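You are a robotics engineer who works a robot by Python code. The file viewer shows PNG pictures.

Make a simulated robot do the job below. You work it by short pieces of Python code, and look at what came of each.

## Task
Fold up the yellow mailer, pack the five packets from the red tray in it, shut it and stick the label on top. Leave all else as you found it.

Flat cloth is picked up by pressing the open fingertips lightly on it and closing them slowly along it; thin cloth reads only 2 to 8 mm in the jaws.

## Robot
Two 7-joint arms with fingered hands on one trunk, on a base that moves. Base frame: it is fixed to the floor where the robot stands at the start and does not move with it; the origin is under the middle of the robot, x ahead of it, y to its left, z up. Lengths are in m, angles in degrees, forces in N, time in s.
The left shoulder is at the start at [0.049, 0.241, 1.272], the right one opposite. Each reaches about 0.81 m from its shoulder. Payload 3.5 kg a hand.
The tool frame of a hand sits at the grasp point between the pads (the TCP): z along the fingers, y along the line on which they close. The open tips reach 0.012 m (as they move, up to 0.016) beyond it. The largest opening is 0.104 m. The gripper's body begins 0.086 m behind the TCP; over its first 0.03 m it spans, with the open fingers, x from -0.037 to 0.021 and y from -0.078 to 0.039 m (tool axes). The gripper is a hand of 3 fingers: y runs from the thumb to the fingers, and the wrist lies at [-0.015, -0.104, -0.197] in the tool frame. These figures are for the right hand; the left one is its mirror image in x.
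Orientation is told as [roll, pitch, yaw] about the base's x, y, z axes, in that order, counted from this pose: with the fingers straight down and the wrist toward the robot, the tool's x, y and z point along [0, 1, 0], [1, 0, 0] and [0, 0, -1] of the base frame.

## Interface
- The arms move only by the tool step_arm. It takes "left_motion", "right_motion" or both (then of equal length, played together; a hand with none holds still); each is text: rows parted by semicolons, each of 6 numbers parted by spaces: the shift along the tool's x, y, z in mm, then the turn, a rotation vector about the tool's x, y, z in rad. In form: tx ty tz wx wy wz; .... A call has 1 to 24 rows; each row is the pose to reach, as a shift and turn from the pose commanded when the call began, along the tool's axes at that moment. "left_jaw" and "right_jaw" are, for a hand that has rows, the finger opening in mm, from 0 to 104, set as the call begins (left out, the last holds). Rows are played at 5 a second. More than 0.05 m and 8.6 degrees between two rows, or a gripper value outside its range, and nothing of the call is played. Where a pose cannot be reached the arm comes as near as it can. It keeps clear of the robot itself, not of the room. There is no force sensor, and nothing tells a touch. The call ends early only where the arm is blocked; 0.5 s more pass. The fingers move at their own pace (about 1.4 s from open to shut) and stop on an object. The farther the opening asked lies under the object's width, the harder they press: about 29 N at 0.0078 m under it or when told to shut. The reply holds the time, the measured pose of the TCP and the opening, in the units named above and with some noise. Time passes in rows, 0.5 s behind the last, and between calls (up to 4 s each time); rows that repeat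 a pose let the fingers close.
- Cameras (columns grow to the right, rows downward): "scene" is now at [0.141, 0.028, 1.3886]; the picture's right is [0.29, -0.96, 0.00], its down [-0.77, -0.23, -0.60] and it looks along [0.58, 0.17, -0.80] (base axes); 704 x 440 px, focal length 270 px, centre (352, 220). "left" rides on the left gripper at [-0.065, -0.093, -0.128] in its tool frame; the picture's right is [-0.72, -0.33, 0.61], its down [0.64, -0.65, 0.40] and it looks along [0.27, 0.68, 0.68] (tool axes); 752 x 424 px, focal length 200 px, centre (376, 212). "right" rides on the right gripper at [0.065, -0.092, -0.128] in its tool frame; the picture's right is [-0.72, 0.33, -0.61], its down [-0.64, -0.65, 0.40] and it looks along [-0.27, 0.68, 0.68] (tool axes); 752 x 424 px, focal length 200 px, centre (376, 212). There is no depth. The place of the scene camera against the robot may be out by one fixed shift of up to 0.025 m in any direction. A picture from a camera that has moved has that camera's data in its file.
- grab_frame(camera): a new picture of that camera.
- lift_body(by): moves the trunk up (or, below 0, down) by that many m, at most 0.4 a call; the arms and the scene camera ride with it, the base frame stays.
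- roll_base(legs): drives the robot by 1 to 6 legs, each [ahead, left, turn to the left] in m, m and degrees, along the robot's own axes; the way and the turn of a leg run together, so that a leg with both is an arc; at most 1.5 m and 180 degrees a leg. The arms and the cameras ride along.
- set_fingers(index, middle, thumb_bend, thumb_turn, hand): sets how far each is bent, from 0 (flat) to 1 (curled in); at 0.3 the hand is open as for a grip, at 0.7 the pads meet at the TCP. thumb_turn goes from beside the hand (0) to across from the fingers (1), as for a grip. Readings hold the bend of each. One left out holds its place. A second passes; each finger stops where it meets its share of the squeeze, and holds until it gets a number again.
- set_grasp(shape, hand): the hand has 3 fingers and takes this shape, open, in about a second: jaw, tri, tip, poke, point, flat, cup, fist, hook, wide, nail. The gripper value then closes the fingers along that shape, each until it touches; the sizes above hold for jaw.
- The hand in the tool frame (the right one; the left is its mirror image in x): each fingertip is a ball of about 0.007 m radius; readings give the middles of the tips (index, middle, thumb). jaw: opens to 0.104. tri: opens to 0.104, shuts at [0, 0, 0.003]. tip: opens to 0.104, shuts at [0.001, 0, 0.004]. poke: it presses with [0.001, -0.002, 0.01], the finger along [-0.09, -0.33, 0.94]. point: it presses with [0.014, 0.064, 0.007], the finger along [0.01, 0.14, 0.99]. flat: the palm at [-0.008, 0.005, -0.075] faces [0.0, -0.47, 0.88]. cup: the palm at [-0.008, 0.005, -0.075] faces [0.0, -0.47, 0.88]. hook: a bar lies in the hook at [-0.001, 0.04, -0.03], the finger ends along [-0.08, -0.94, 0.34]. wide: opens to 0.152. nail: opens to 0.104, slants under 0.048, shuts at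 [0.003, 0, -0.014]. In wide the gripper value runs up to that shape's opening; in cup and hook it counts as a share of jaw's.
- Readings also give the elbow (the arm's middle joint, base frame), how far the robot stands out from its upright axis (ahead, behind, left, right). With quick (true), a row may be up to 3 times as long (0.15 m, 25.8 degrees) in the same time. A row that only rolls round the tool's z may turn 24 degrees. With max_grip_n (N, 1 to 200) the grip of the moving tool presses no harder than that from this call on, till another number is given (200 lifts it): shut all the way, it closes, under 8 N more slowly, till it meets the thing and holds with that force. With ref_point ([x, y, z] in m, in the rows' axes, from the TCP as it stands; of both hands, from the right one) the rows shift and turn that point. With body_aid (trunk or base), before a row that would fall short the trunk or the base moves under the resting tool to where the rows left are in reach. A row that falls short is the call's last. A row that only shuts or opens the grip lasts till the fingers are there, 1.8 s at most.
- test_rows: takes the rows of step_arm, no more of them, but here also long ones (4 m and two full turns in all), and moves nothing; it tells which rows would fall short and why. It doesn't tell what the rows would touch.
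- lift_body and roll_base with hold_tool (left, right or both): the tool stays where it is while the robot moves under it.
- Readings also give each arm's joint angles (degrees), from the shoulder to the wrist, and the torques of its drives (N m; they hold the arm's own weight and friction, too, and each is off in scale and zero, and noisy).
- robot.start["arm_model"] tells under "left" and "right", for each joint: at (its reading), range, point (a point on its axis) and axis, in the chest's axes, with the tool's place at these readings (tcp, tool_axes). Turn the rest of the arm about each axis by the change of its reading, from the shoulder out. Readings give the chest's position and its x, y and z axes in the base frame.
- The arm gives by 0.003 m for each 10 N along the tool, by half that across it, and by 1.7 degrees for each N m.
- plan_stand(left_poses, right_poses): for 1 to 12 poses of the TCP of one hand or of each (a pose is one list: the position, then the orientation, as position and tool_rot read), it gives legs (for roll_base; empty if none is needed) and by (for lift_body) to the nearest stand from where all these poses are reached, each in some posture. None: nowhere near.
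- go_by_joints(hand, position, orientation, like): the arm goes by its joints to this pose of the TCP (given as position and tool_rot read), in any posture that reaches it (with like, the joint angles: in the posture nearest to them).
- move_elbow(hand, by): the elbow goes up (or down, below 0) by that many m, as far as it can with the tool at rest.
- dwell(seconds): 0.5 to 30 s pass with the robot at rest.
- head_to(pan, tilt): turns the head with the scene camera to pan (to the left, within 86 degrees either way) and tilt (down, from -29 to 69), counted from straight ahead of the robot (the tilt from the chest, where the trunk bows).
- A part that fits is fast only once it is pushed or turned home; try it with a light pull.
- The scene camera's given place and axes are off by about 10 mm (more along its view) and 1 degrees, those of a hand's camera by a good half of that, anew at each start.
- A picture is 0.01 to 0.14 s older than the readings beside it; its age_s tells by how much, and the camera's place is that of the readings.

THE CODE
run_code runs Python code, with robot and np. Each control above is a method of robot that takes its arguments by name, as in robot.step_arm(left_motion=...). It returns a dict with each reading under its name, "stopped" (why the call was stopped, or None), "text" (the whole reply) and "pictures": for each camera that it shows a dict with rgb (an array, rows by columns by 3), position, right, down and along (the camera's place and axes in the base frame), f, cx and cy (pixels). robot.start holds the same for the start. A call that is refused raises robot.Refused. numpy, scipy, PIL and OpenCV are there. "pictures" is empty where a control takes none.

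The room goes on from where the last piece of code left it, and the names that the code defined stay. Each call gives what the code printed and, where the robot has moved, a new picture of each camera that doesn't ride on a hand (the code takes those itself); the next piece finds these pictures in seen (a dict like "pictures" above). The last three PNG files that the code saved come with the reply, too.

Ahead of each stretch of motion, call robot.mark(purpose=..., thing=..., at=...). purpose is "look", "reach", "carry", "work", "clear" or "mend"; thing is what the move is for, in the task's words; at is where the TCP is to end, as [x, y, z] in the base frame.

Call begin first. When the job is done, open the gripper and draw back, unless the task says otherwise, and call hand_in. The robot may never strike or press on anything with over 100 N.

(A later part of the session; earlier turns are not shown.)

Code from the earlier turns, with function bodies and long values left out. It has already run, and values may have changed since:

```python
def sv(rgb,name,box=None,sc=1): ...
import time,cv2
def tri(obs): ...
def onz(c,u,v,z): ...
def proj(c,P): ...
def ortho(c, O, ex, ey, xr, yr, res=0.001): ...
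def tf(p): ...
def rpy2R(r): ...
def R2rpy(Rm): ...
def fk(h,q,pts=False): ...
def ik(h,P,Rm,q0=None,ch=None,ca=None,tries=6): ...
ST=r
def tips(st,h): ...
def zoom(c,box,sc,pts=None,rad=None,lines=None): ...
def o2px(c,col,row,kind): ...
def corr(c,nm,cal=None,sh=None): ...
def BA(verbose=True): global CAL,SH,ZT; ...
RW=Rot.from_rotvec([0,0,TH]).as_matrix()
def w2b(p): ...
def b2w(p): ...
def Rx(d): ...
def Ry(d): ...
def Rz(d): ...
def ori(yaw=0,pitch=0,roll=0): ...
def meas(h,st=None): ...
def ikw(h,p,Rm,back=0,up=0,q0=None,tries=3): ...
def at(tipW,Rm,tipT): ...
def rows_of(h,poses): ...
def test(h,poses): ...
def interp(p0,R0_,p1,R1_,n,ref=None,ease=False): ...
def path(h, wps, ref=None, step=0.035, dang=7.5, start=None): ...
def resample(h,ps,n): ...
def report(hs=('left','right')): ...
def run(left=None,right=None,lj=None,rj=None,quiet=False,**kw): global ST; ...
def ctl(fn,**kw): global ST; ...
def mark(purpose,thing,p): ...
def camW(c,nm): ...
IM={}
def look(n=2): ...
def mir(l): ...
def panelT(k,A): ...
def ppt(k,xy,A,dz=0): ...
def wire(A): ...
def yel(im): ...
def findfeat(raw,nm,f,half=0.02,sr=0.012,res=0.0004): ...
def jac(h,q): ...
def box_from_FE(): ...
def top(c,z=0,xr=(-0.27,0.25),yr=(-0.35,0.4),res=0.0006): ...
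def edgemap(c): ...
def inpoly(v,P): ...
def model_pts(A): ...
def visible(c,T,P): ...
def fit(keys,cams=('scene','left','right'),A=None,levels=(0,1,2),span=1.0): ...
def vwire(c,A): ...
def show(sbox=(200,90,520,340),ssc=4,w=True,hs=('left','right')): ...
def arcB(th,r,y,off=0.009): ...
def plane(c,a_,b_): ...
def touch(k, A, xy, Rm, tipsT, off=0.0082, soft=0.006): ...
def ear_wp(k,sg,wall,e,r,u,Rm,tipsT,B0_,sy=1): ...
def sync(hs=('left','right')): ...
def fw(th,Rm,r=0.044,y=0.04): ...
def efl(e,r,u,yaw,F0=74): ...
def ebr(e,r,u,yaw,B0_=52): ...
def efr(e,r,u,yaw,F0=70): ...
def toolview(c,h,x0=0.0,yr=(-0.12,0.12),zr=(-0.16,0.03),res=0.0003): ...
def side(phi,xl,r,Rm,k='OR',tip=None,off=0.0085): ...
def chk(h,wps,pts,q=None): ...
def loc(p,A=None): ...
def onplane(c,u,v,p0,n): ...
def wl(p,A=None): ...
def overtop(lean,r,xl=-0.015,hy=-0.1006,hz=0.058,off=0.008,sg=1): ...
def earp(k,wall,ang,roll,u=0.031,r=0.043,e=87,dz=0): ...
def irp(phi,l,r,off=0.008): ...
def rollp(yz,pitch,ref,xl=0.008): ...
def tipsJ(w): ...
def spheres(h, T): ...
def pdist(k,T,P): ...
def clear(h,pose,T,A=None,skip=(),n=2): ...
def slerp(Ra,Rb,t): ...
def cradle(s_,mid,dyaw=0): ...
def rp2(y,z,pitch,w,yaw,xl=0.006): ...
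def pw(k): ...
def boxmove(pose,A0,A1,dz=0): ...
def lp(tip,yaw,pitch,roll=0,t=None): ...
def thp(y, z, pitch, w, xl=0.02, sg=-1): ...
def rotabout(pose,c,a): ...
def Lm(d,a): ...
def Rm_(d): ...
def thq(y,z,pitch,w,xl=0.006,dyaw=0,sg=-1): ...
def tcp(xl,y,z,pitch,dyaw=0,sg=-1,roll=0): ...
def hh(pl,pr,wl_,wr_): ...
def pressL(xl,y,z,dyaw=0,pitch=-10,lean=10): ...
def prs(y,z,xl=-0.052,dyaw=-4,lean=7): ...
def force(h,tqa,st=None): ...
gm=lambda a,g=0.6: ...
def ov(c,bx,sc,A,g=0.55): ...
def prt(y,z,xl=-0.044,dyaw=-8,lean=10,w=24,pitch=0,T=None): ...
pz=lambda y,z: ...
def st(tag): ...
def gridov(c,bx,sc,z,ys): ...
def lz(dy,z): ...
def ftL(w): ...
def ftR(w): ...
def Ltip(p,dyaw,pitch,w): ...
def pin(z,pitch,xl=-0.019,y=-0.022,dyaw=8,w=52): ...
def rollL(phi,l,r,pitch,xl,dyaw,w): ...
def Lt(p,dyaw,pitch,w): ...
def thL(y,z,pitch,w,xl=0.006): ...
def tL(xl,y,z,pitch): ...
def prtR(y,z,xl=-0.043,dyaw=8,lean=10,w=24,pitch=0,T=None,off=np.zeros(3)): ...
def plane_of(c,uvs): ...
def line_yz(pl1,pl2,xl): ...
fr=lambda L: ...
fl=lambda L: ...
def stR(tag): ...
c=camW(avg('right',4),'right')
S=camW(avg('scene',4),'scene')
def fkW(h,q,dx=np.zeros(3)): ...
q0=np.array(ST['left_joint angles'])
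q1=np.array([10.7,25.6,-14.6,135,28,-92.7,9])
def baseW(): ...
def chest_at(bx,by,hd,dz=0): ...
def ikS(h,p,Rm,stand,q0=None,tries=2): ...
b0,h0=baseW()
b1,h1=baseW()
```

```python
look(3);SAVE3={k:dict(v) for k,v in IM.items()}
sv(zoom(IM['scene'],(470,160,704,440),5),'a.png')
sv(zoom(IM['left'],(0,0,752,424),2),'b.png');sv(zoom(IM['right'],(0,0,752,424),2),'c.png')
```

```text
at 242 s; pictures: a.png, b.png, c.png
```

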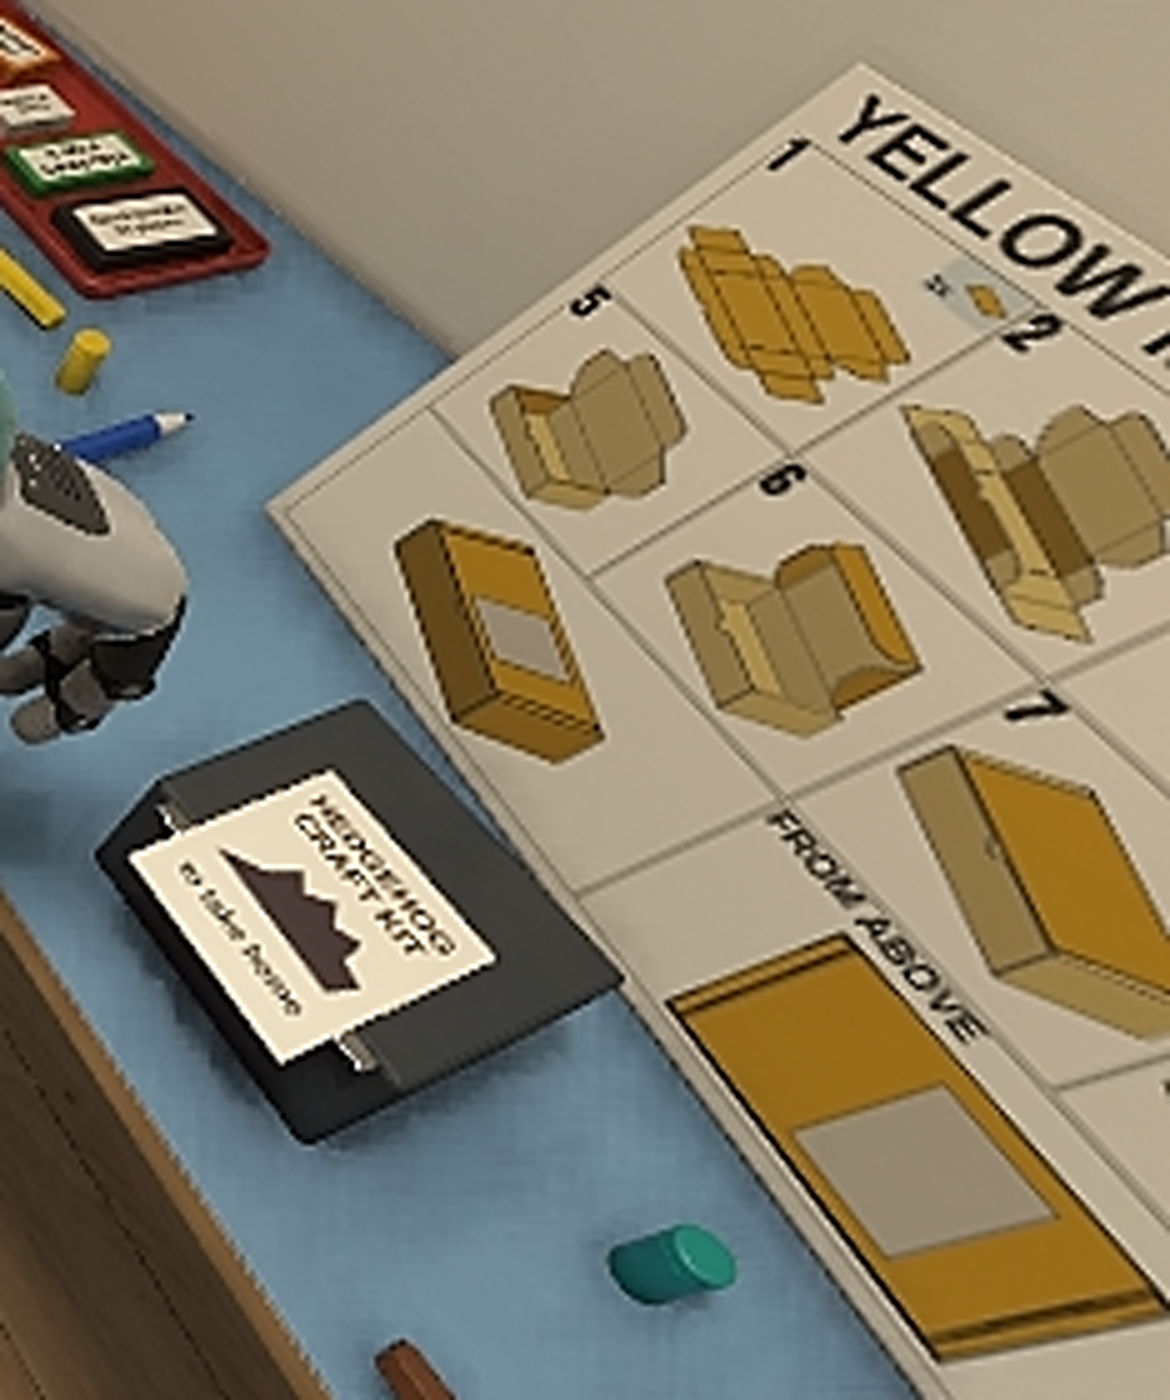

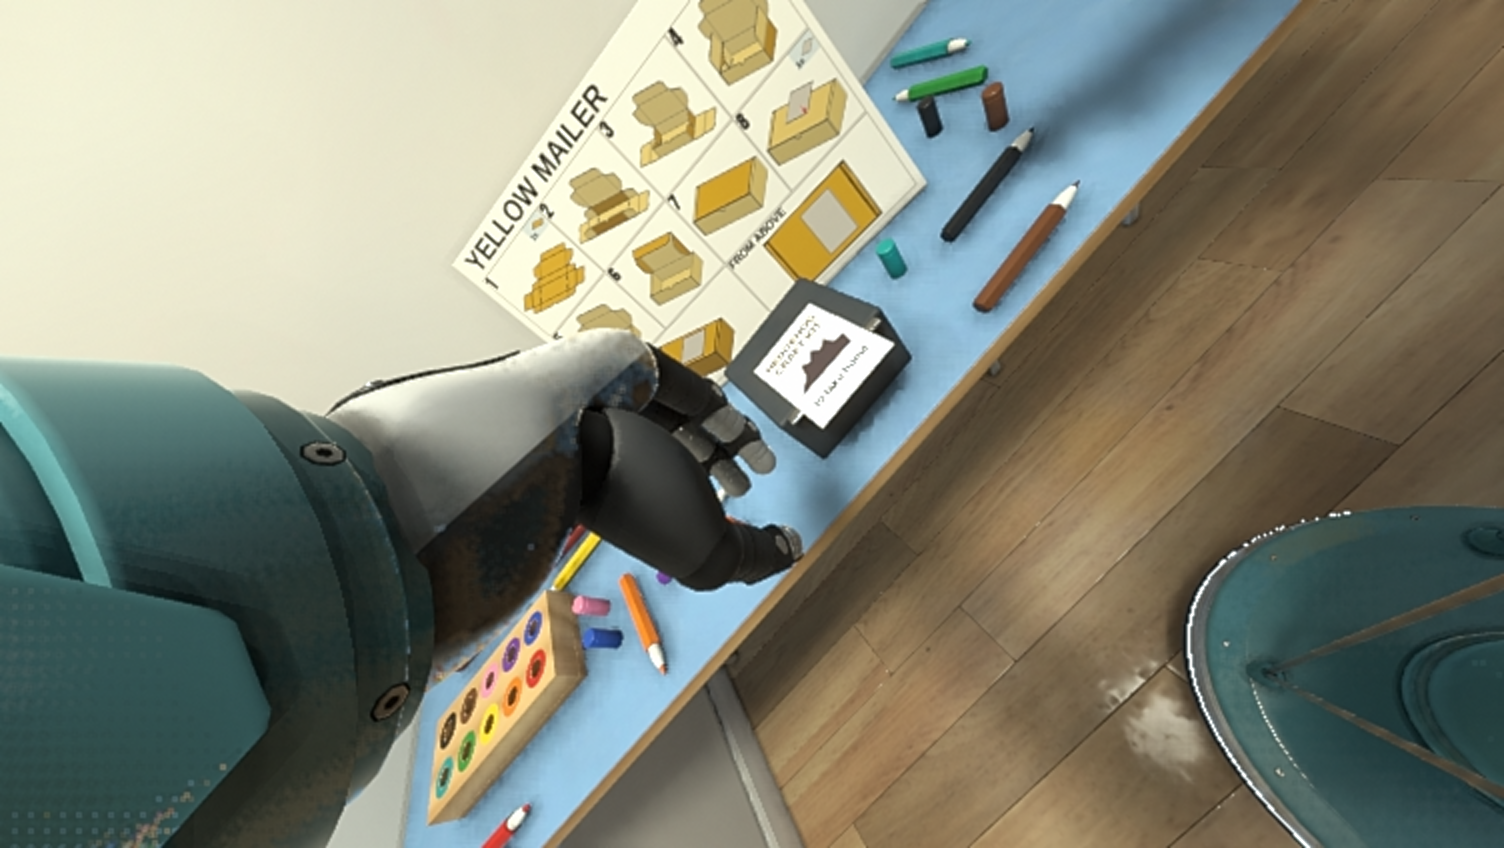

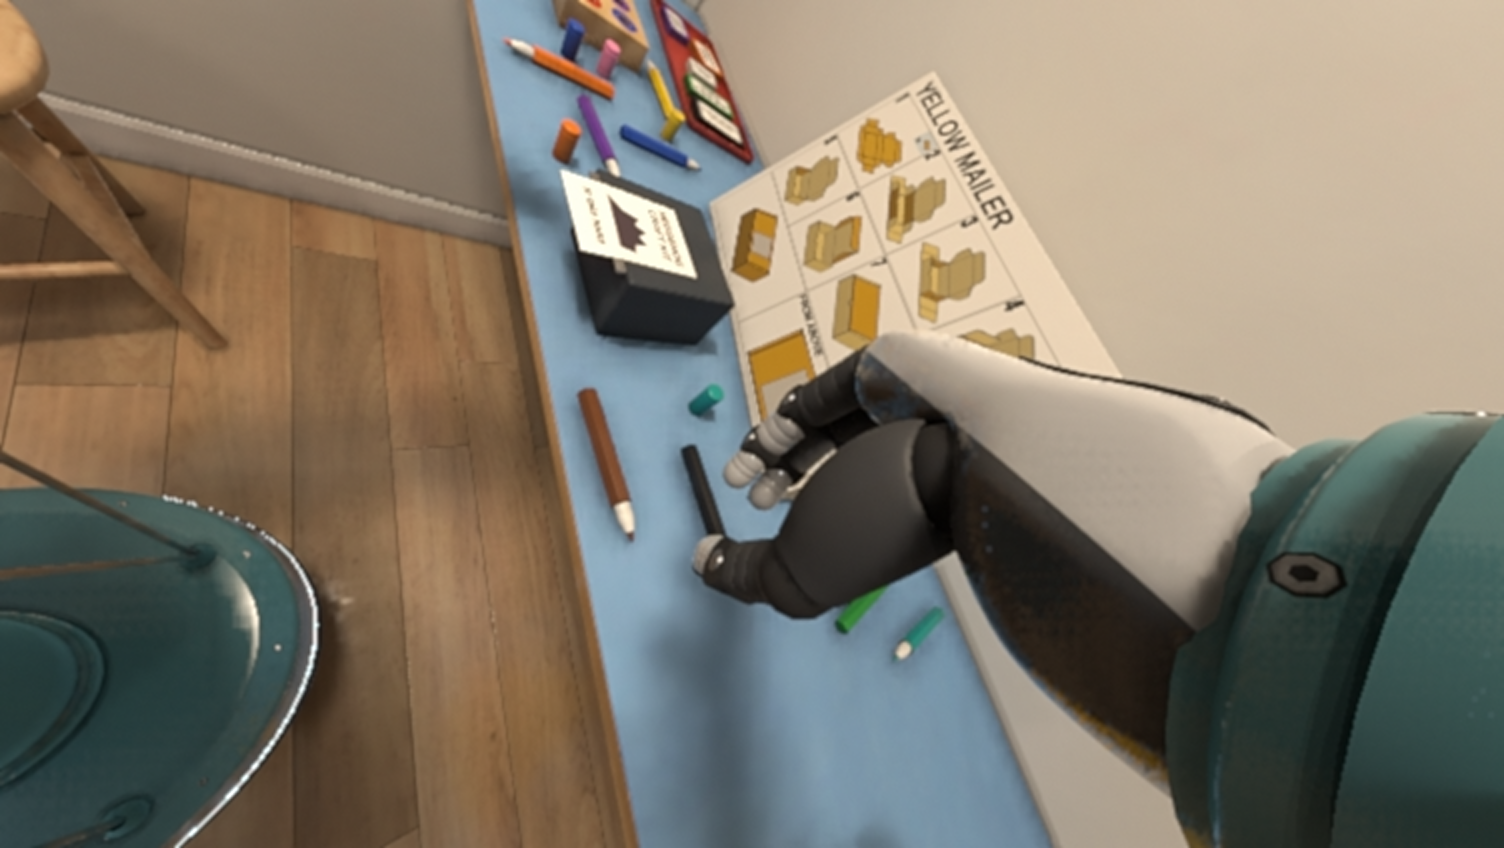

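```python
Lc,Rc,Sc=IM['left'],IM['right'],IM['scene']
print('stool foot',onz(Rc,220/2,347/2,-0.802).round(3),onz(Rc,137/2,213/2,-0.802).round(3),'wall',onz(Rc,290/2,200/2,-0.802).round(3))
for (u,v) in[(1130,222),(993,373),(730,665)]: print(onz(Lc,u/2,v/2,-0.802).round(3),onz(Lc,u/2,v/2,-0.05).round(3))
print(Lc['position'],Rc['position'])
print('rod feet',onz(Lc,1268/2,672/2,-0.70).round(3),onz(Rc,200/2,556/2,-0.70).round(3), baseW())
sv(gm(zoom(Lc,(470,80,600,210),8)),'a.png')
sv(gm(zoom(Lc,(320,290,420,400),8)),'b.png')
# rod line: triangulate using the two hand cameras
pl=plane_of(Lc,[(1268/2,672/2),(1504/2,585/2)]);print(pl)
```

```text
stool foot [-0.423  0.995 -0.802] [-0.525  1.286 -0.802] wall [-0.329  1.405 -0.802]
[ 0.256 -0.299 -0.802] [-0.13   0.341 -0.05 ]
[ 0.264  0.214 -0.802] [-0.127  0.502 -0.05 ]
[ 0.276  1.372 -0.802] [-0.123  0.867 -0.05 ]
[-0.3066  0.6345  0.2952] [-0.2385  0.3319  0.2865]
rod feet [-0.407  0.497 -0.7  ] [-0.419  0.571 -0.7  ] (array([-0.5366,  0.4145]), np.float64(12.200000000000003))
(array([-0.3066,  0.6345,  0.2952]), array([-0.9581,  0.2804,  0.0581]))
at 242 s; pictures: a.png, b.png
```

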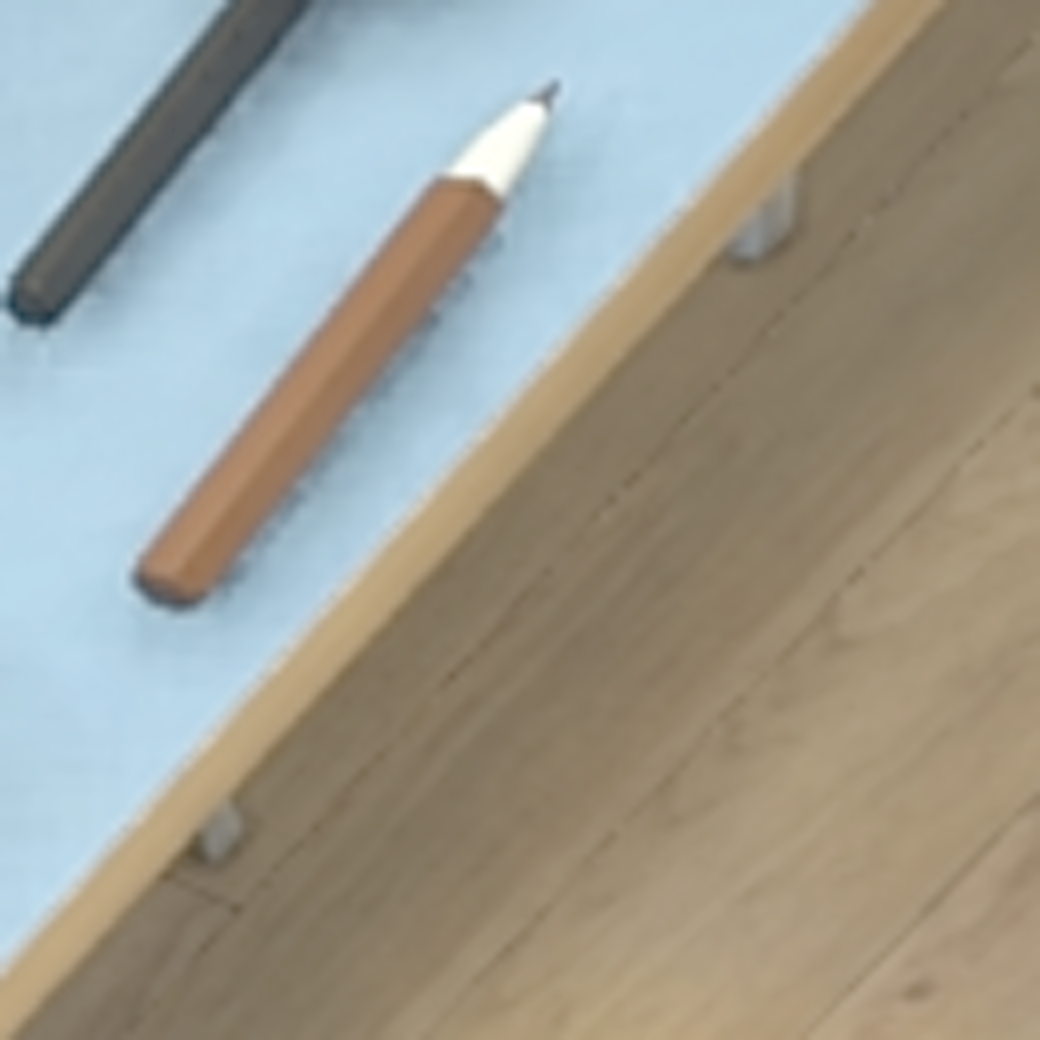

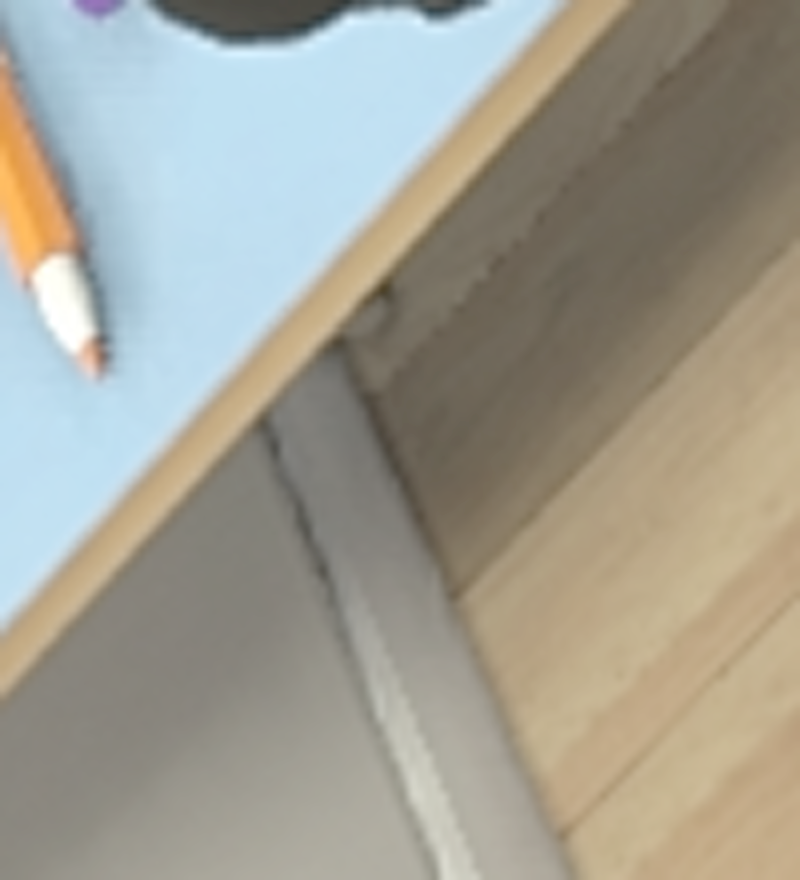

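```python
b1,h1=baseW()
def rel(P,b=b1,h=h1): return (Rz(-h)@(np.array(P)-np.r_[b,0])).round(3)
for z in(-0.74,-0.70,-0.66,-0.6): print(z,rel(onz(Lc,1268/2,672/2,z)),rel(onz(Lc,1490/2,540/2,z)),rel(onz(Rc,200/2,556/2,z)))
for nm,cc,uv in(('L1',Lc,[(634,336),(752,292.5)]),('L2',Lc,[(634,336),(752,398.5)]),('R1',Rc,[(100,278),(0,227.5)]),('R2',Rc,[(100,278),(0,288.5)])):
    o,n=plane_of(cc,uv);print(nm,rel(o),(Rz(-h1)@n).round(3))
cc=c # earlier right picture
b00,h00=np.array([-0.525,0.0058]),0.6
sv(zoom(cc,(0,0,376,300),3),'a.png')
```

```text
-0.74 [ 0.139  0.049 -0.74 ] [ 0.03  -0.244 -0.74 ] [ 0.143  0.139 -0.74 ]
-0.7 [ 0.144  0.054 -0.7  ] [ 0.039 -0.229 -0.7  ] [ 0.148  0.128 -0.7  ]
-0.66 [ 0.149  0.058 -0.66 ] [ 0.049 -0.213 -0.66 ] [ 0.153  0.117 -0.66 ]
-0.6 [ 0.157  0.065 -0.6  ] [ 0.063 -0.189 -0.6  ] [ 0.161  0.101 -0.6  ]
L1 [0.271 0.166 0.295] [-0.877  0.477  0.058]
L2 [0.271 0.166 0.295] [ 0.046  0.992 -0.118]
R1 [ 0.274 -0.144  0.286] [0.868 0.497 0.026]
R2 [ 0.274 -0.144  0.286] [0.307 0.927 0.216]
at 242 s; pictures: a.png
```

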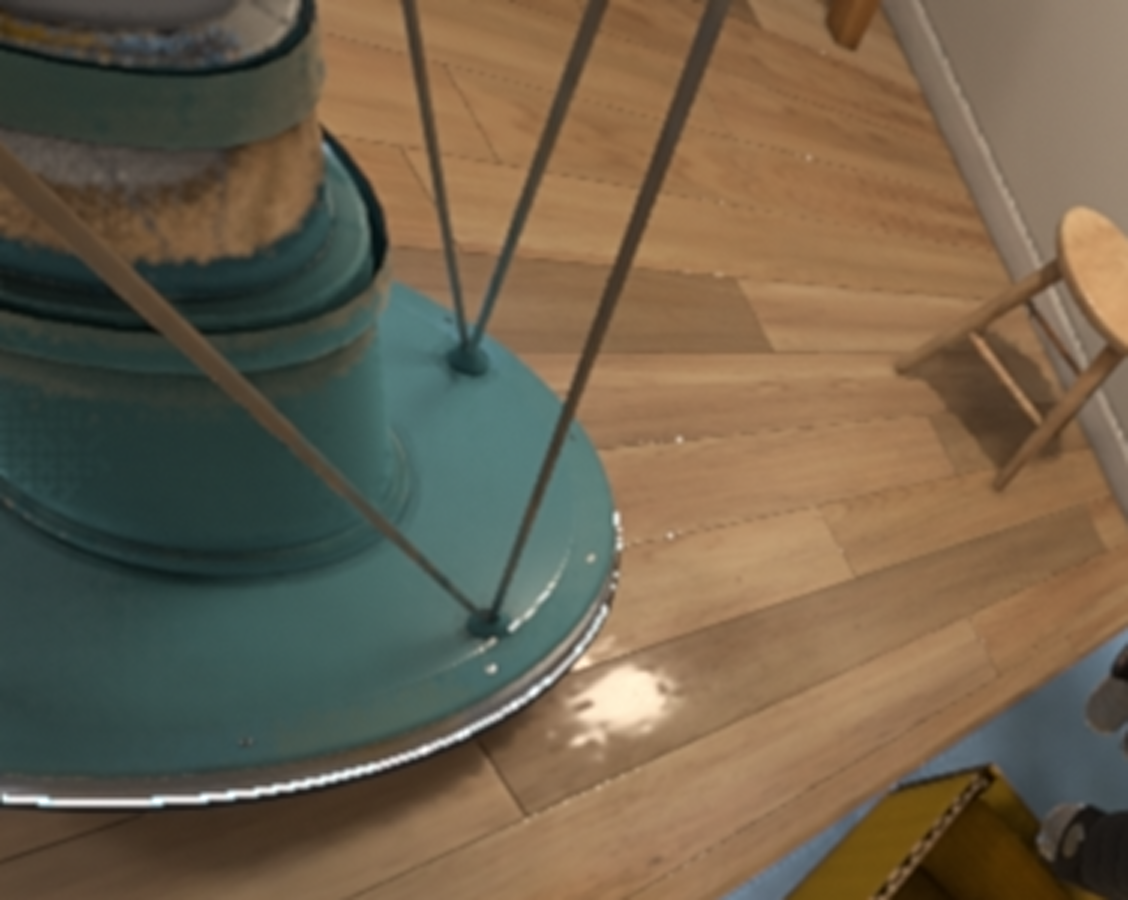

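```python
sv(top(Sc,z=0.018,xr=(0.10,0.36),yr=(0.90,1.32),res=0.0003),'a.png')
sv(zoom(Sc,(430,145,535,230),13),'b.png')
sv(top(Rc,z=0.018,xr=(0.10,0.36),yr=(0.90,1.32),res=0.0003),'c.png')
```

```text
at 242 s; pictures: a.png, b.png, c.png
```

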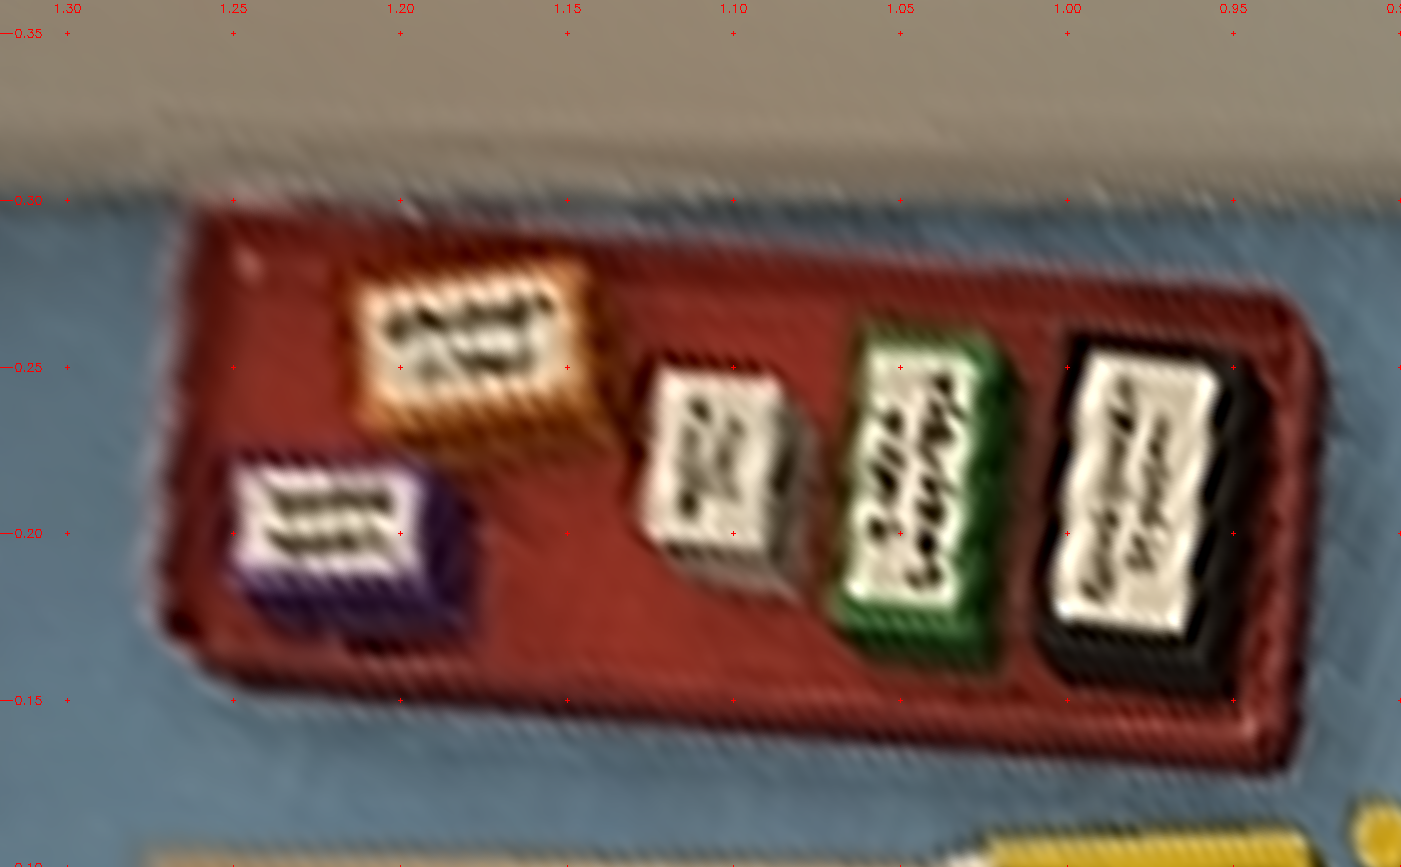

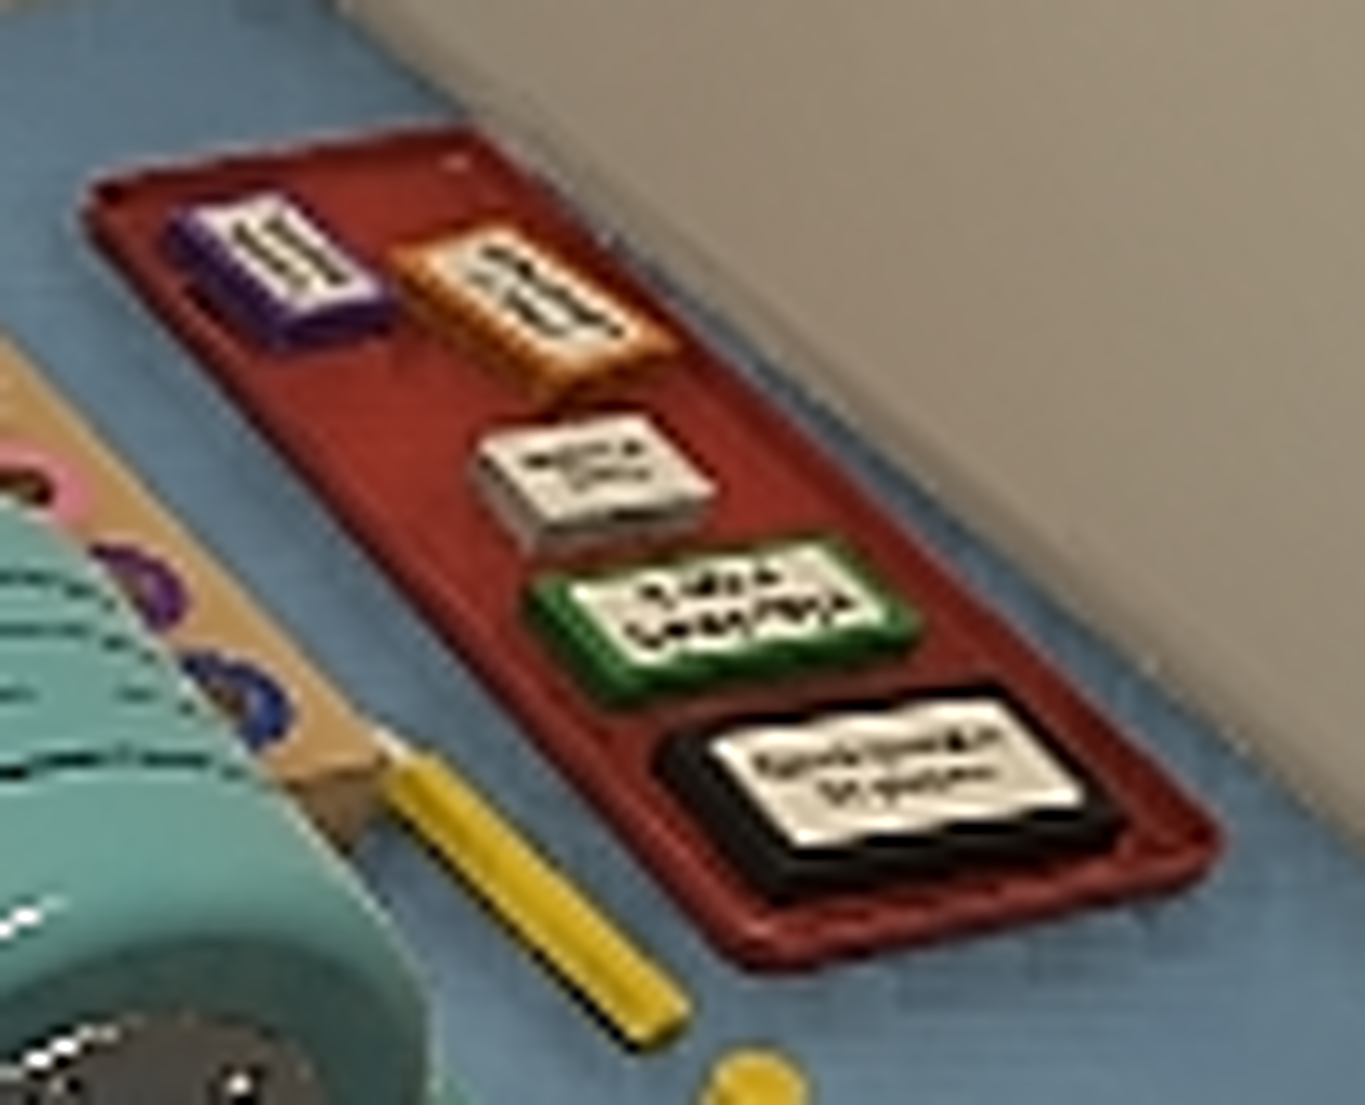

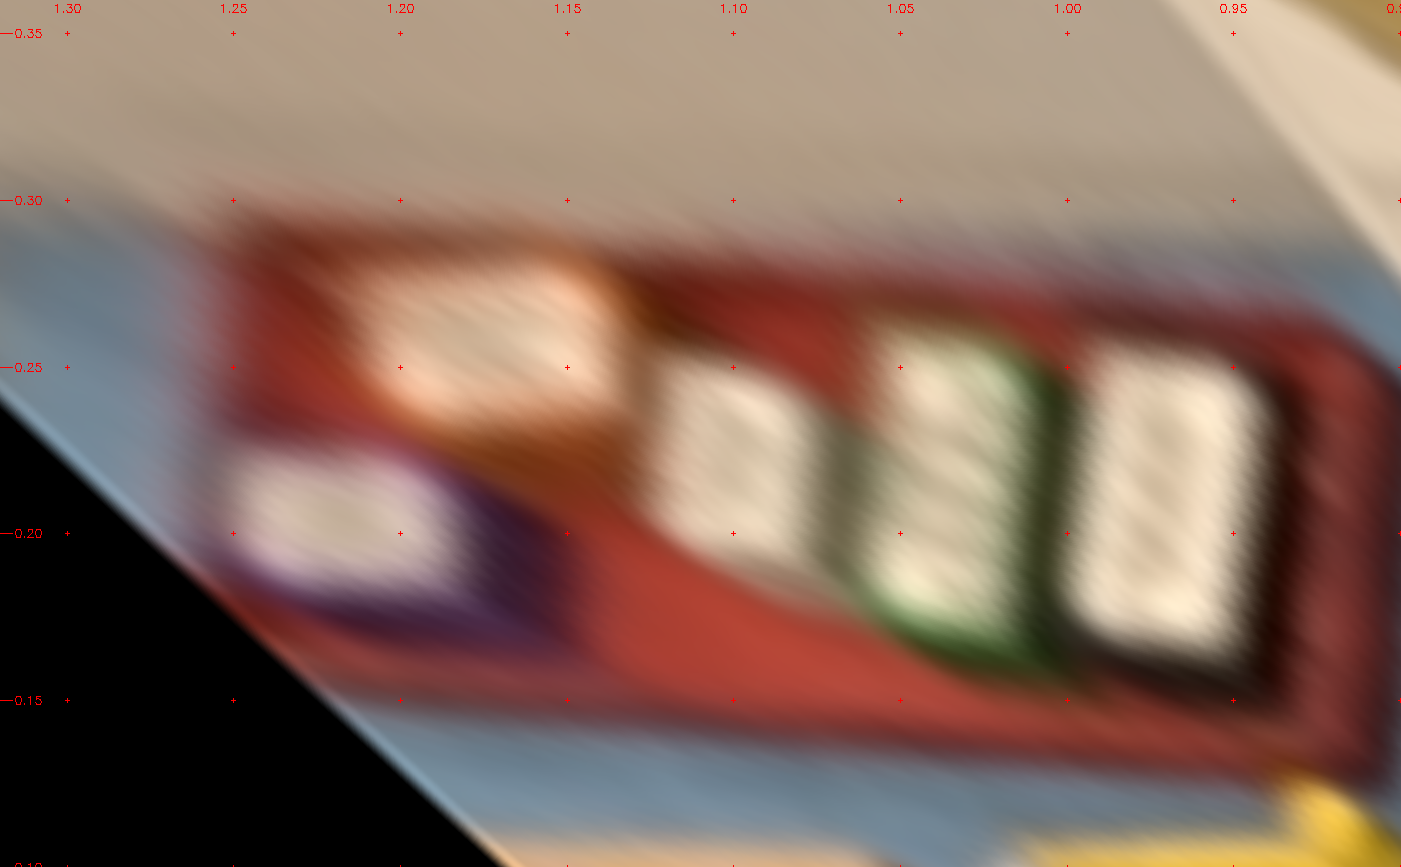

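```python
def leg(b,h,b2,h2):
    th=np.radians(h2-h);d=Rz(-(h+h2)/2)@np.r_[np.array(b2)-np.array(b),0]/np.sinc(th/2/np.pi)
    return [round(float(d[0]),4),round(float(d[1]),4),round(float(h2-h),2)]
def legpts(b,h,L,n=8):
    out=[]
    for s in np.linspace(0,1,n+1):
        th=np.radians(L[2]*s);d=Rz(h+L[2]*s/2)@np.r_[L[0]*s,L[1]*s,0]*np.sinc(th/2/np.pi);out.append((np.array(b)+d[:2],h+L[2]*s))
    return out
SH0,SH1,SH2=np.array([0.047,0.362,0]),np.array([0.126,0.776,0]),np.array([0.169,0.338,0.275])
def dsheet(P):
    u=SH1-SH0;v=SH2-SH0;a=np.clip((P-SH0)@u/(u@u),0,1);b=np.clip((P-SH0)@v/(v@v),0,1);return np.linalg.norm(P-SH0-a*u-b*v)
def sheetclr(h,pose,w=50): return round(min(dsheet(pose[0]+pose[1]@c_)-r for _,c_,r in spheres(h,tipsJ(w))),3)
def ride(pose,b,h,b2,h2,dz=0):
    D=Rz(h2-h);return (np.r_[b2,dz]+D@(pose[0]-np.r_[b,0]),D@pose[1])
b1,h1=baseW();Lg=leg(b1,h1,(-0.352,0.695),38);print(Lg)
for b,h in legpts(b1,h1,Lg):
    pr_=ride(meas('right'),b1,h1,b,h);print(b.round(3),round(h),'stool',round(np.linalg.norm(b-[-0.423,0.995])-0.24,3),pr_[0].round(3),sheetclr('right',pr_))
for p,yaw in(((0.213,0.979,0.012),83),((0.217,1.043,0.012),86)):
  for dz in(0,-0.08):
    e,q,pts=ikS('right',np.array(p),Ry(-12)@ori(yaw),(-0.352,0.695,38,dz));print(dz,round(e,1),q.round(0),pts[3].round(2),round(min(dsheet(pts[3]+(pts[5]-pts[3])*s) for s in np.linspace(0,1,9)),3))
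```

```text
[0.2886, 0.1772, 25.8]
[-0.537  0.414] 12 stool 0.352 [-0.131  0.344  0.161] 0.19
[-0.507  0.445] 15 stool 0.317 [-0.098  0.397  0.161] 0.168
[-0.479  0.476] 19 stool 0.282 [-0.068  0.452  0.161] 0.152
[-0.453  0.51 ] 22 stool 0.246 [-0.041  0.508  0.161] 0.139
[-0.428  0.544] 25 stool 0.211 [-0.018  0.566  0.161] 0.129
[-0.406  0.58 ] 28 stool 0.175 [0.003 0.625 0.161] 0.122
[-0.386  0.617] 32 stool 0.139 [0.02  0.685 0.161] 0.118
[-0.368  0.656] 35 stool 0.104 [0.033 0.746 0.161] 0.118
[-0.352  0.695] 38 stool 0.068 [0.044 0.808 0.161] 0.128
0 0.0 [ 47.  11. -41.  51.  40. -43. -29.] [0.03 0.64 0.26] 0.096
-0.08 0.0 [ 49.  15. -39.  68.  38. -58. -22.] [0.04 0.63 0.19] 0.084
0 9.6 [ 64.  -6. -53.  11.  67. -30. -51.] [0.01 0.74 0.33] 0.153
-0.08 0.0 [ 61.   3. -42.  41.  43. -50. -31.] [0.04 0.7  0.24] 0.12
at 242 s; pictures: none, as the robot has not moved
```

```python
ctl('roll_base',legs=[Lg]);sync();print(baseW(),ST['t'])
ctl('head_to',pan=0,tilt=45)
look(3);SAVE4={k:dict(v) for k,v in IM.items()}
Sc=IM['scene']
sv(top(Sc,z=0.016,xr=(0.10,0.36),yr=(0.90,1.32),res=0.0003),'a.png')
sv(zoom(IM['left'],(0,0,752,424),2),'b.png');sv(zoom(IM['right'],(0,0,752,424),2),'c.png')
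report(['left','right'])
```

```text
(array([-0.352 ,  0.7001]), np.float64(37.800000000000004)) 245.0
left p [-0.1575  1.0814  0.1606] err mm [ 0.1 -0.1  0.3] deg [0. 0. 0.] w 0.0282 bend [0.59, 0.6, 0.59, 1.0] 
   q [8.0, 9.1, -4.9, 135.0, -159.5, 100.3, 172.4] tq [4.31, 0.83, 1.0, 4.78, 0.13, -0.37, 0.07] 
   tips [[-0.1354, 1.0799, 0.1569], [-0.1396, 1.0966, 0.1558], [-0.1784, 1.0773, 0.1579]]
right p [0.0444 0.8094 0.1609] err mm [ 0.1 -0.   0.1] deg [0. 0. 0.] w 0.0245 bend [0.61, 0.61, 0.6, 1.0] 
   q [33.6, 51.4, -47.9, 135.5, 36.2, -74.8, 36.4] tq [7.89, 3.4, 3.83, 3.81, -0.27, 0.6, 0.09] 
   tips [[0.0466, 0.8293, 0.1565], [0.0623, 0.8234, 0.1563], [0.0365, 0.7906, 0.1579]]
at 247 s; pictures: scene, a.png, b.png, c.png
```

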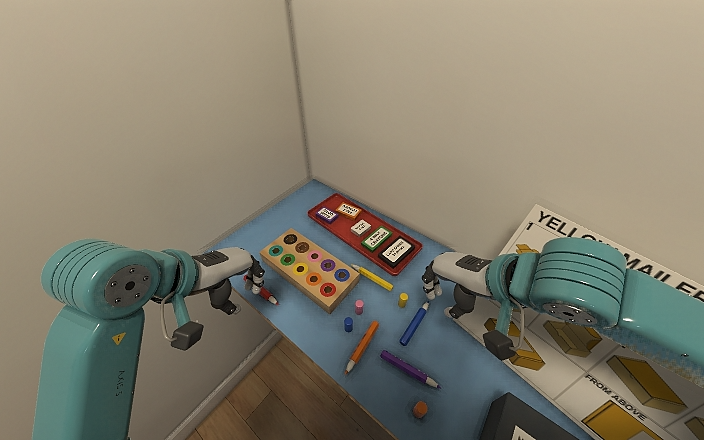

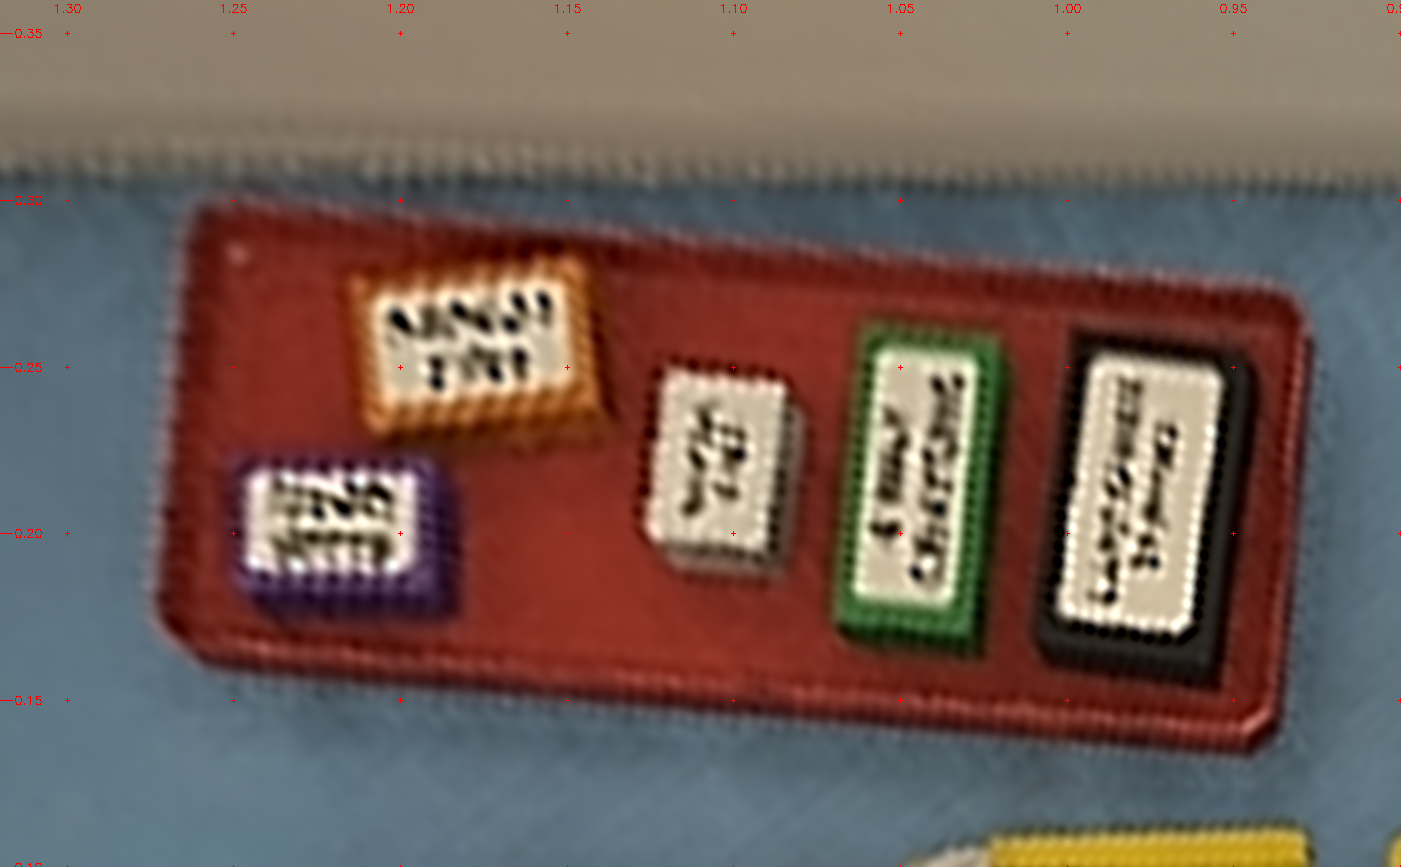

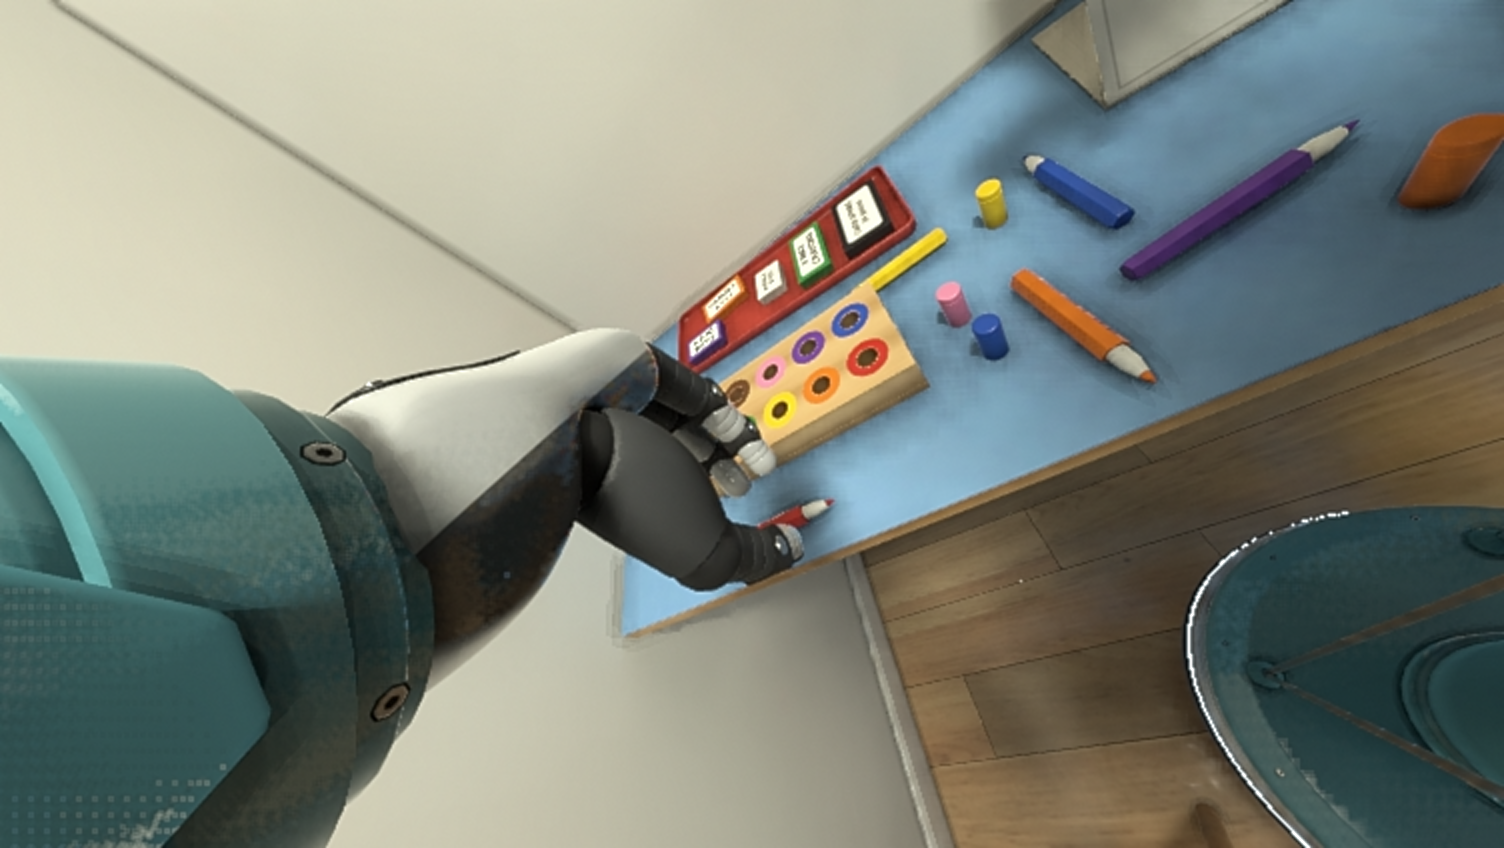

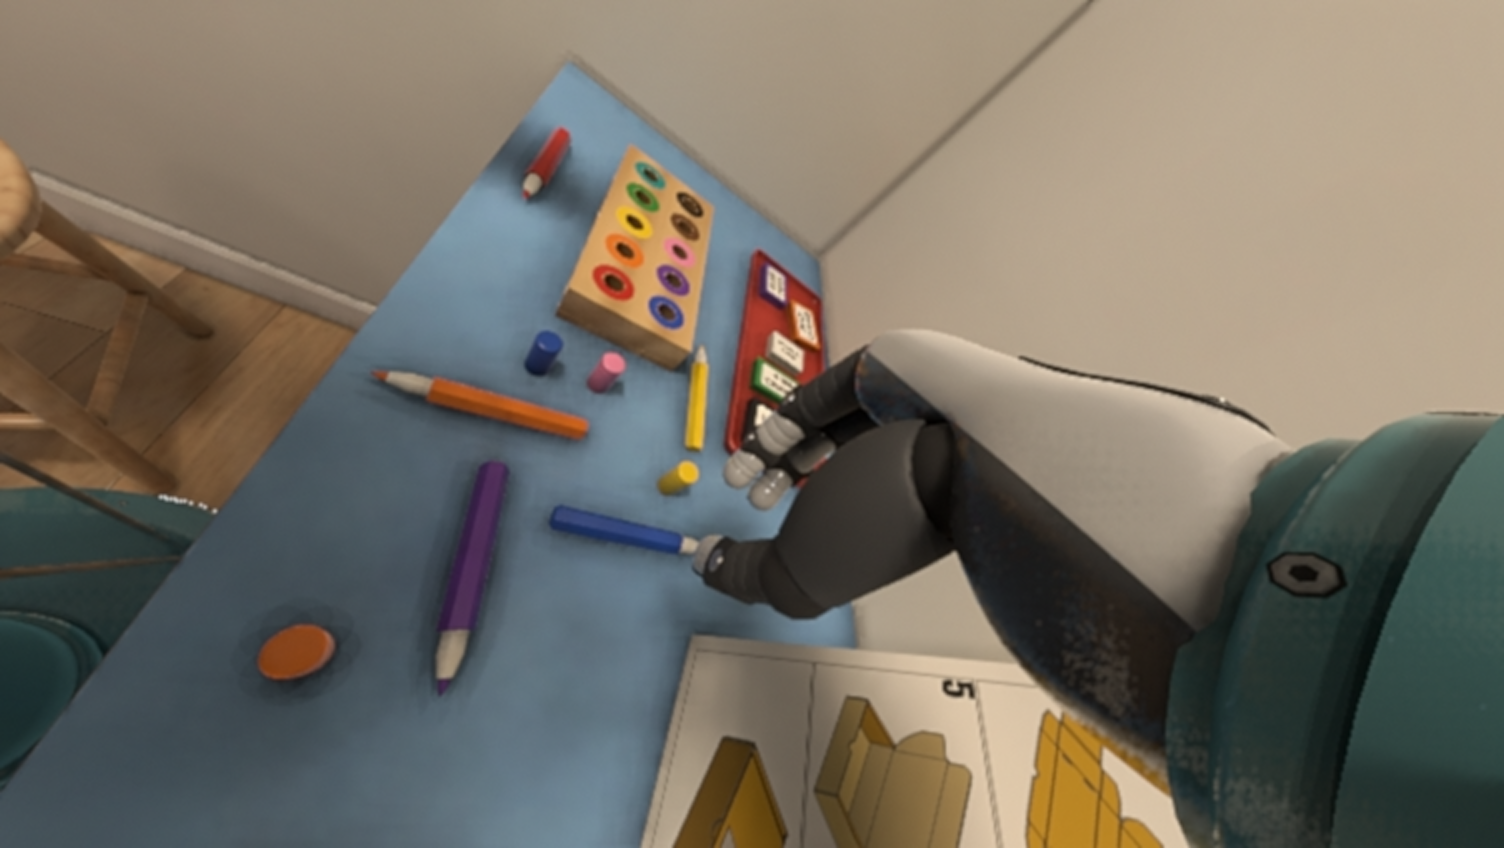

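```python
def orth(c,z,xr,yr,res=0.0005): return ortho(c,(0,0,z),(1,0,0),(0,1,0),xr,yr,res)
def labelrect(c,ctr,z,hx,hy,res=0.0004):
    xr=(ctr[0]-hx,ctr[0]+hx);yr=(ctr[1]-hy,ctr[1]+hy)
    im=orth(c,z,xr,yr,res).astype(float);b=im.min(2)
    m=(b>0.5*(np.percentile(b,92)+np.percentile(b,15))).astype('uint8')
    m=cv2.morphologyEx(m,cv2.MORPH_CLOSE,np.ones((13,13),'uint8'))
    cs,_=cv2.findContours(m,cv2.RETR_EXTERNAL,cv2.CHAIN_APPROX_NONE);cs=max(cs,key=cv2.contourArea);cs=cv2.convexHull(cs)
    M=cv2.moments(cs);(u,v),(w,h),a=cv2.minAreaRect(cs)
    return np.array([xr[1]-M['m01']/M['m00']*res,yr[1]-M['m10']/M['m00']*res,z]),(round(w*res,4),round(h*res,4),round(a,1))
PK=dict(black=(0.213,0.979,0.055,0.03),green=(0.217,1.043,0.052,0.028),white=(0.222,1.106,0.04,0.028),orange=(0.257,1.178,0.03,0.042),purple=(0.204,1.221,0.028,0.04))
cams={'S4':SAVE4['scene'],'S3':SAVE3['scene'],'L4':SAVE4['left'],'R4':SAVE4['right']}
for k,(x,y,hx,hy) in PK.items():
    obs=[]
    for n,cc in cams.items():
        if n=='R4' and k in('black','green'): continue
        P,sz=labelrect(cc,(x,y),0.016,hx,hy);uv=proj(cc,P);obs.append((cc,uv[0],uv[1]));print('  ',k,n,P.round(4),sz)
    print(k,tri(obs))
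sv(top(IM['left'],z=0.016,xr=(0.10,0.36),yr=(0.90,1.32),res=0.0003),'a.png')
sv(top(IM['right'],z=0.016,xr=(0.10,0.36),yr=(0.90,1.32),res=0.0003),'b.png')
sv(zoom(IM['scene'],(300,185,430,285),10),'c.png')
```

```text
black S4 [0.2117 0.9782 0.016 ] (0.0412, 0.0806, 7.9)
   black S3 [0.2144 0.9813 0.016 ] (0.0414, 0.0809, 7.6)
   black L4 [0.2047 0.9725 0.016 ] (0.043, 0.0818, 7.8)
black (array([0.2058, 0.9751, 0.0204]), [2.4, 2.6, 5.0])
   green S4 [0.2169 1.0455 0.016 ] (0.0313, 0.0765, 5.8)
   green S3 [0.2186 1.0486 0.016 ] (0.0371, 0.0775, 5.6)
   green L4 [0.2092 1.0401 0.016 ] (0.0324, 0.0794, 5.8)
green (array([0.2121, 1.0426, 0.0189]), [2.2, 2.6, 4.7])
   white S4 [0.2219 1.1055 0.016 ] (0.037, 0.0517, 7.1)
   white S3 [0.2244 1.1084 0.016 ] (0.0376, 0.0519, 5.7)
   white L4 [0.2149 1.0991 0.016 ] (0.0397, 0.0542, 6.6)
   white R4 [0.217  1.1005 0.016 ] (0.0428, 0.0538, 6.5)
white (array([0.2187, 1.1024, 0.0171]), [2.5, 3.7, 4.0, 2.3])
   orange S4 [0.2579 1.1786 0.016 ] (0.0363, 0.0599, 83.0)
   orange S3 [0.2603 1.1815 0.016 ] (0.0386, 0.0635, 83.3)
   orange L4 [0.2501 1.1733 0.016 ] (0.0425, 0.0607, 82.9)
   orange R4 [0.2541 1.1745 0.016 ] (0.04, 0.0655, 83.9)
orange (array([0.2568, 1.1775, 0.0154]), [1.5, 3.3, 3.5, 1.4])
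   purple S4 [0.2034 1.2206 0.016 ] (0.0516, 0.032, 1.0)
   purple S3 [0.2059 1.2241 0.016 ] (0.0558, 0.033, 0.6)
   purple L4 [0.1974 1.2148 0.016 ] (0.0348, 0.054, 90.0)
   purple R4 [0.1996 1.2175 0.016 ] (0.06, 0.0352, 0.6)
purple (array([0.2009, 1.2182, 0.017 ]), [1.7, 3.2, 3.5, 1.6])
at 247 s; pictures: a.png, b.png, c.png
```

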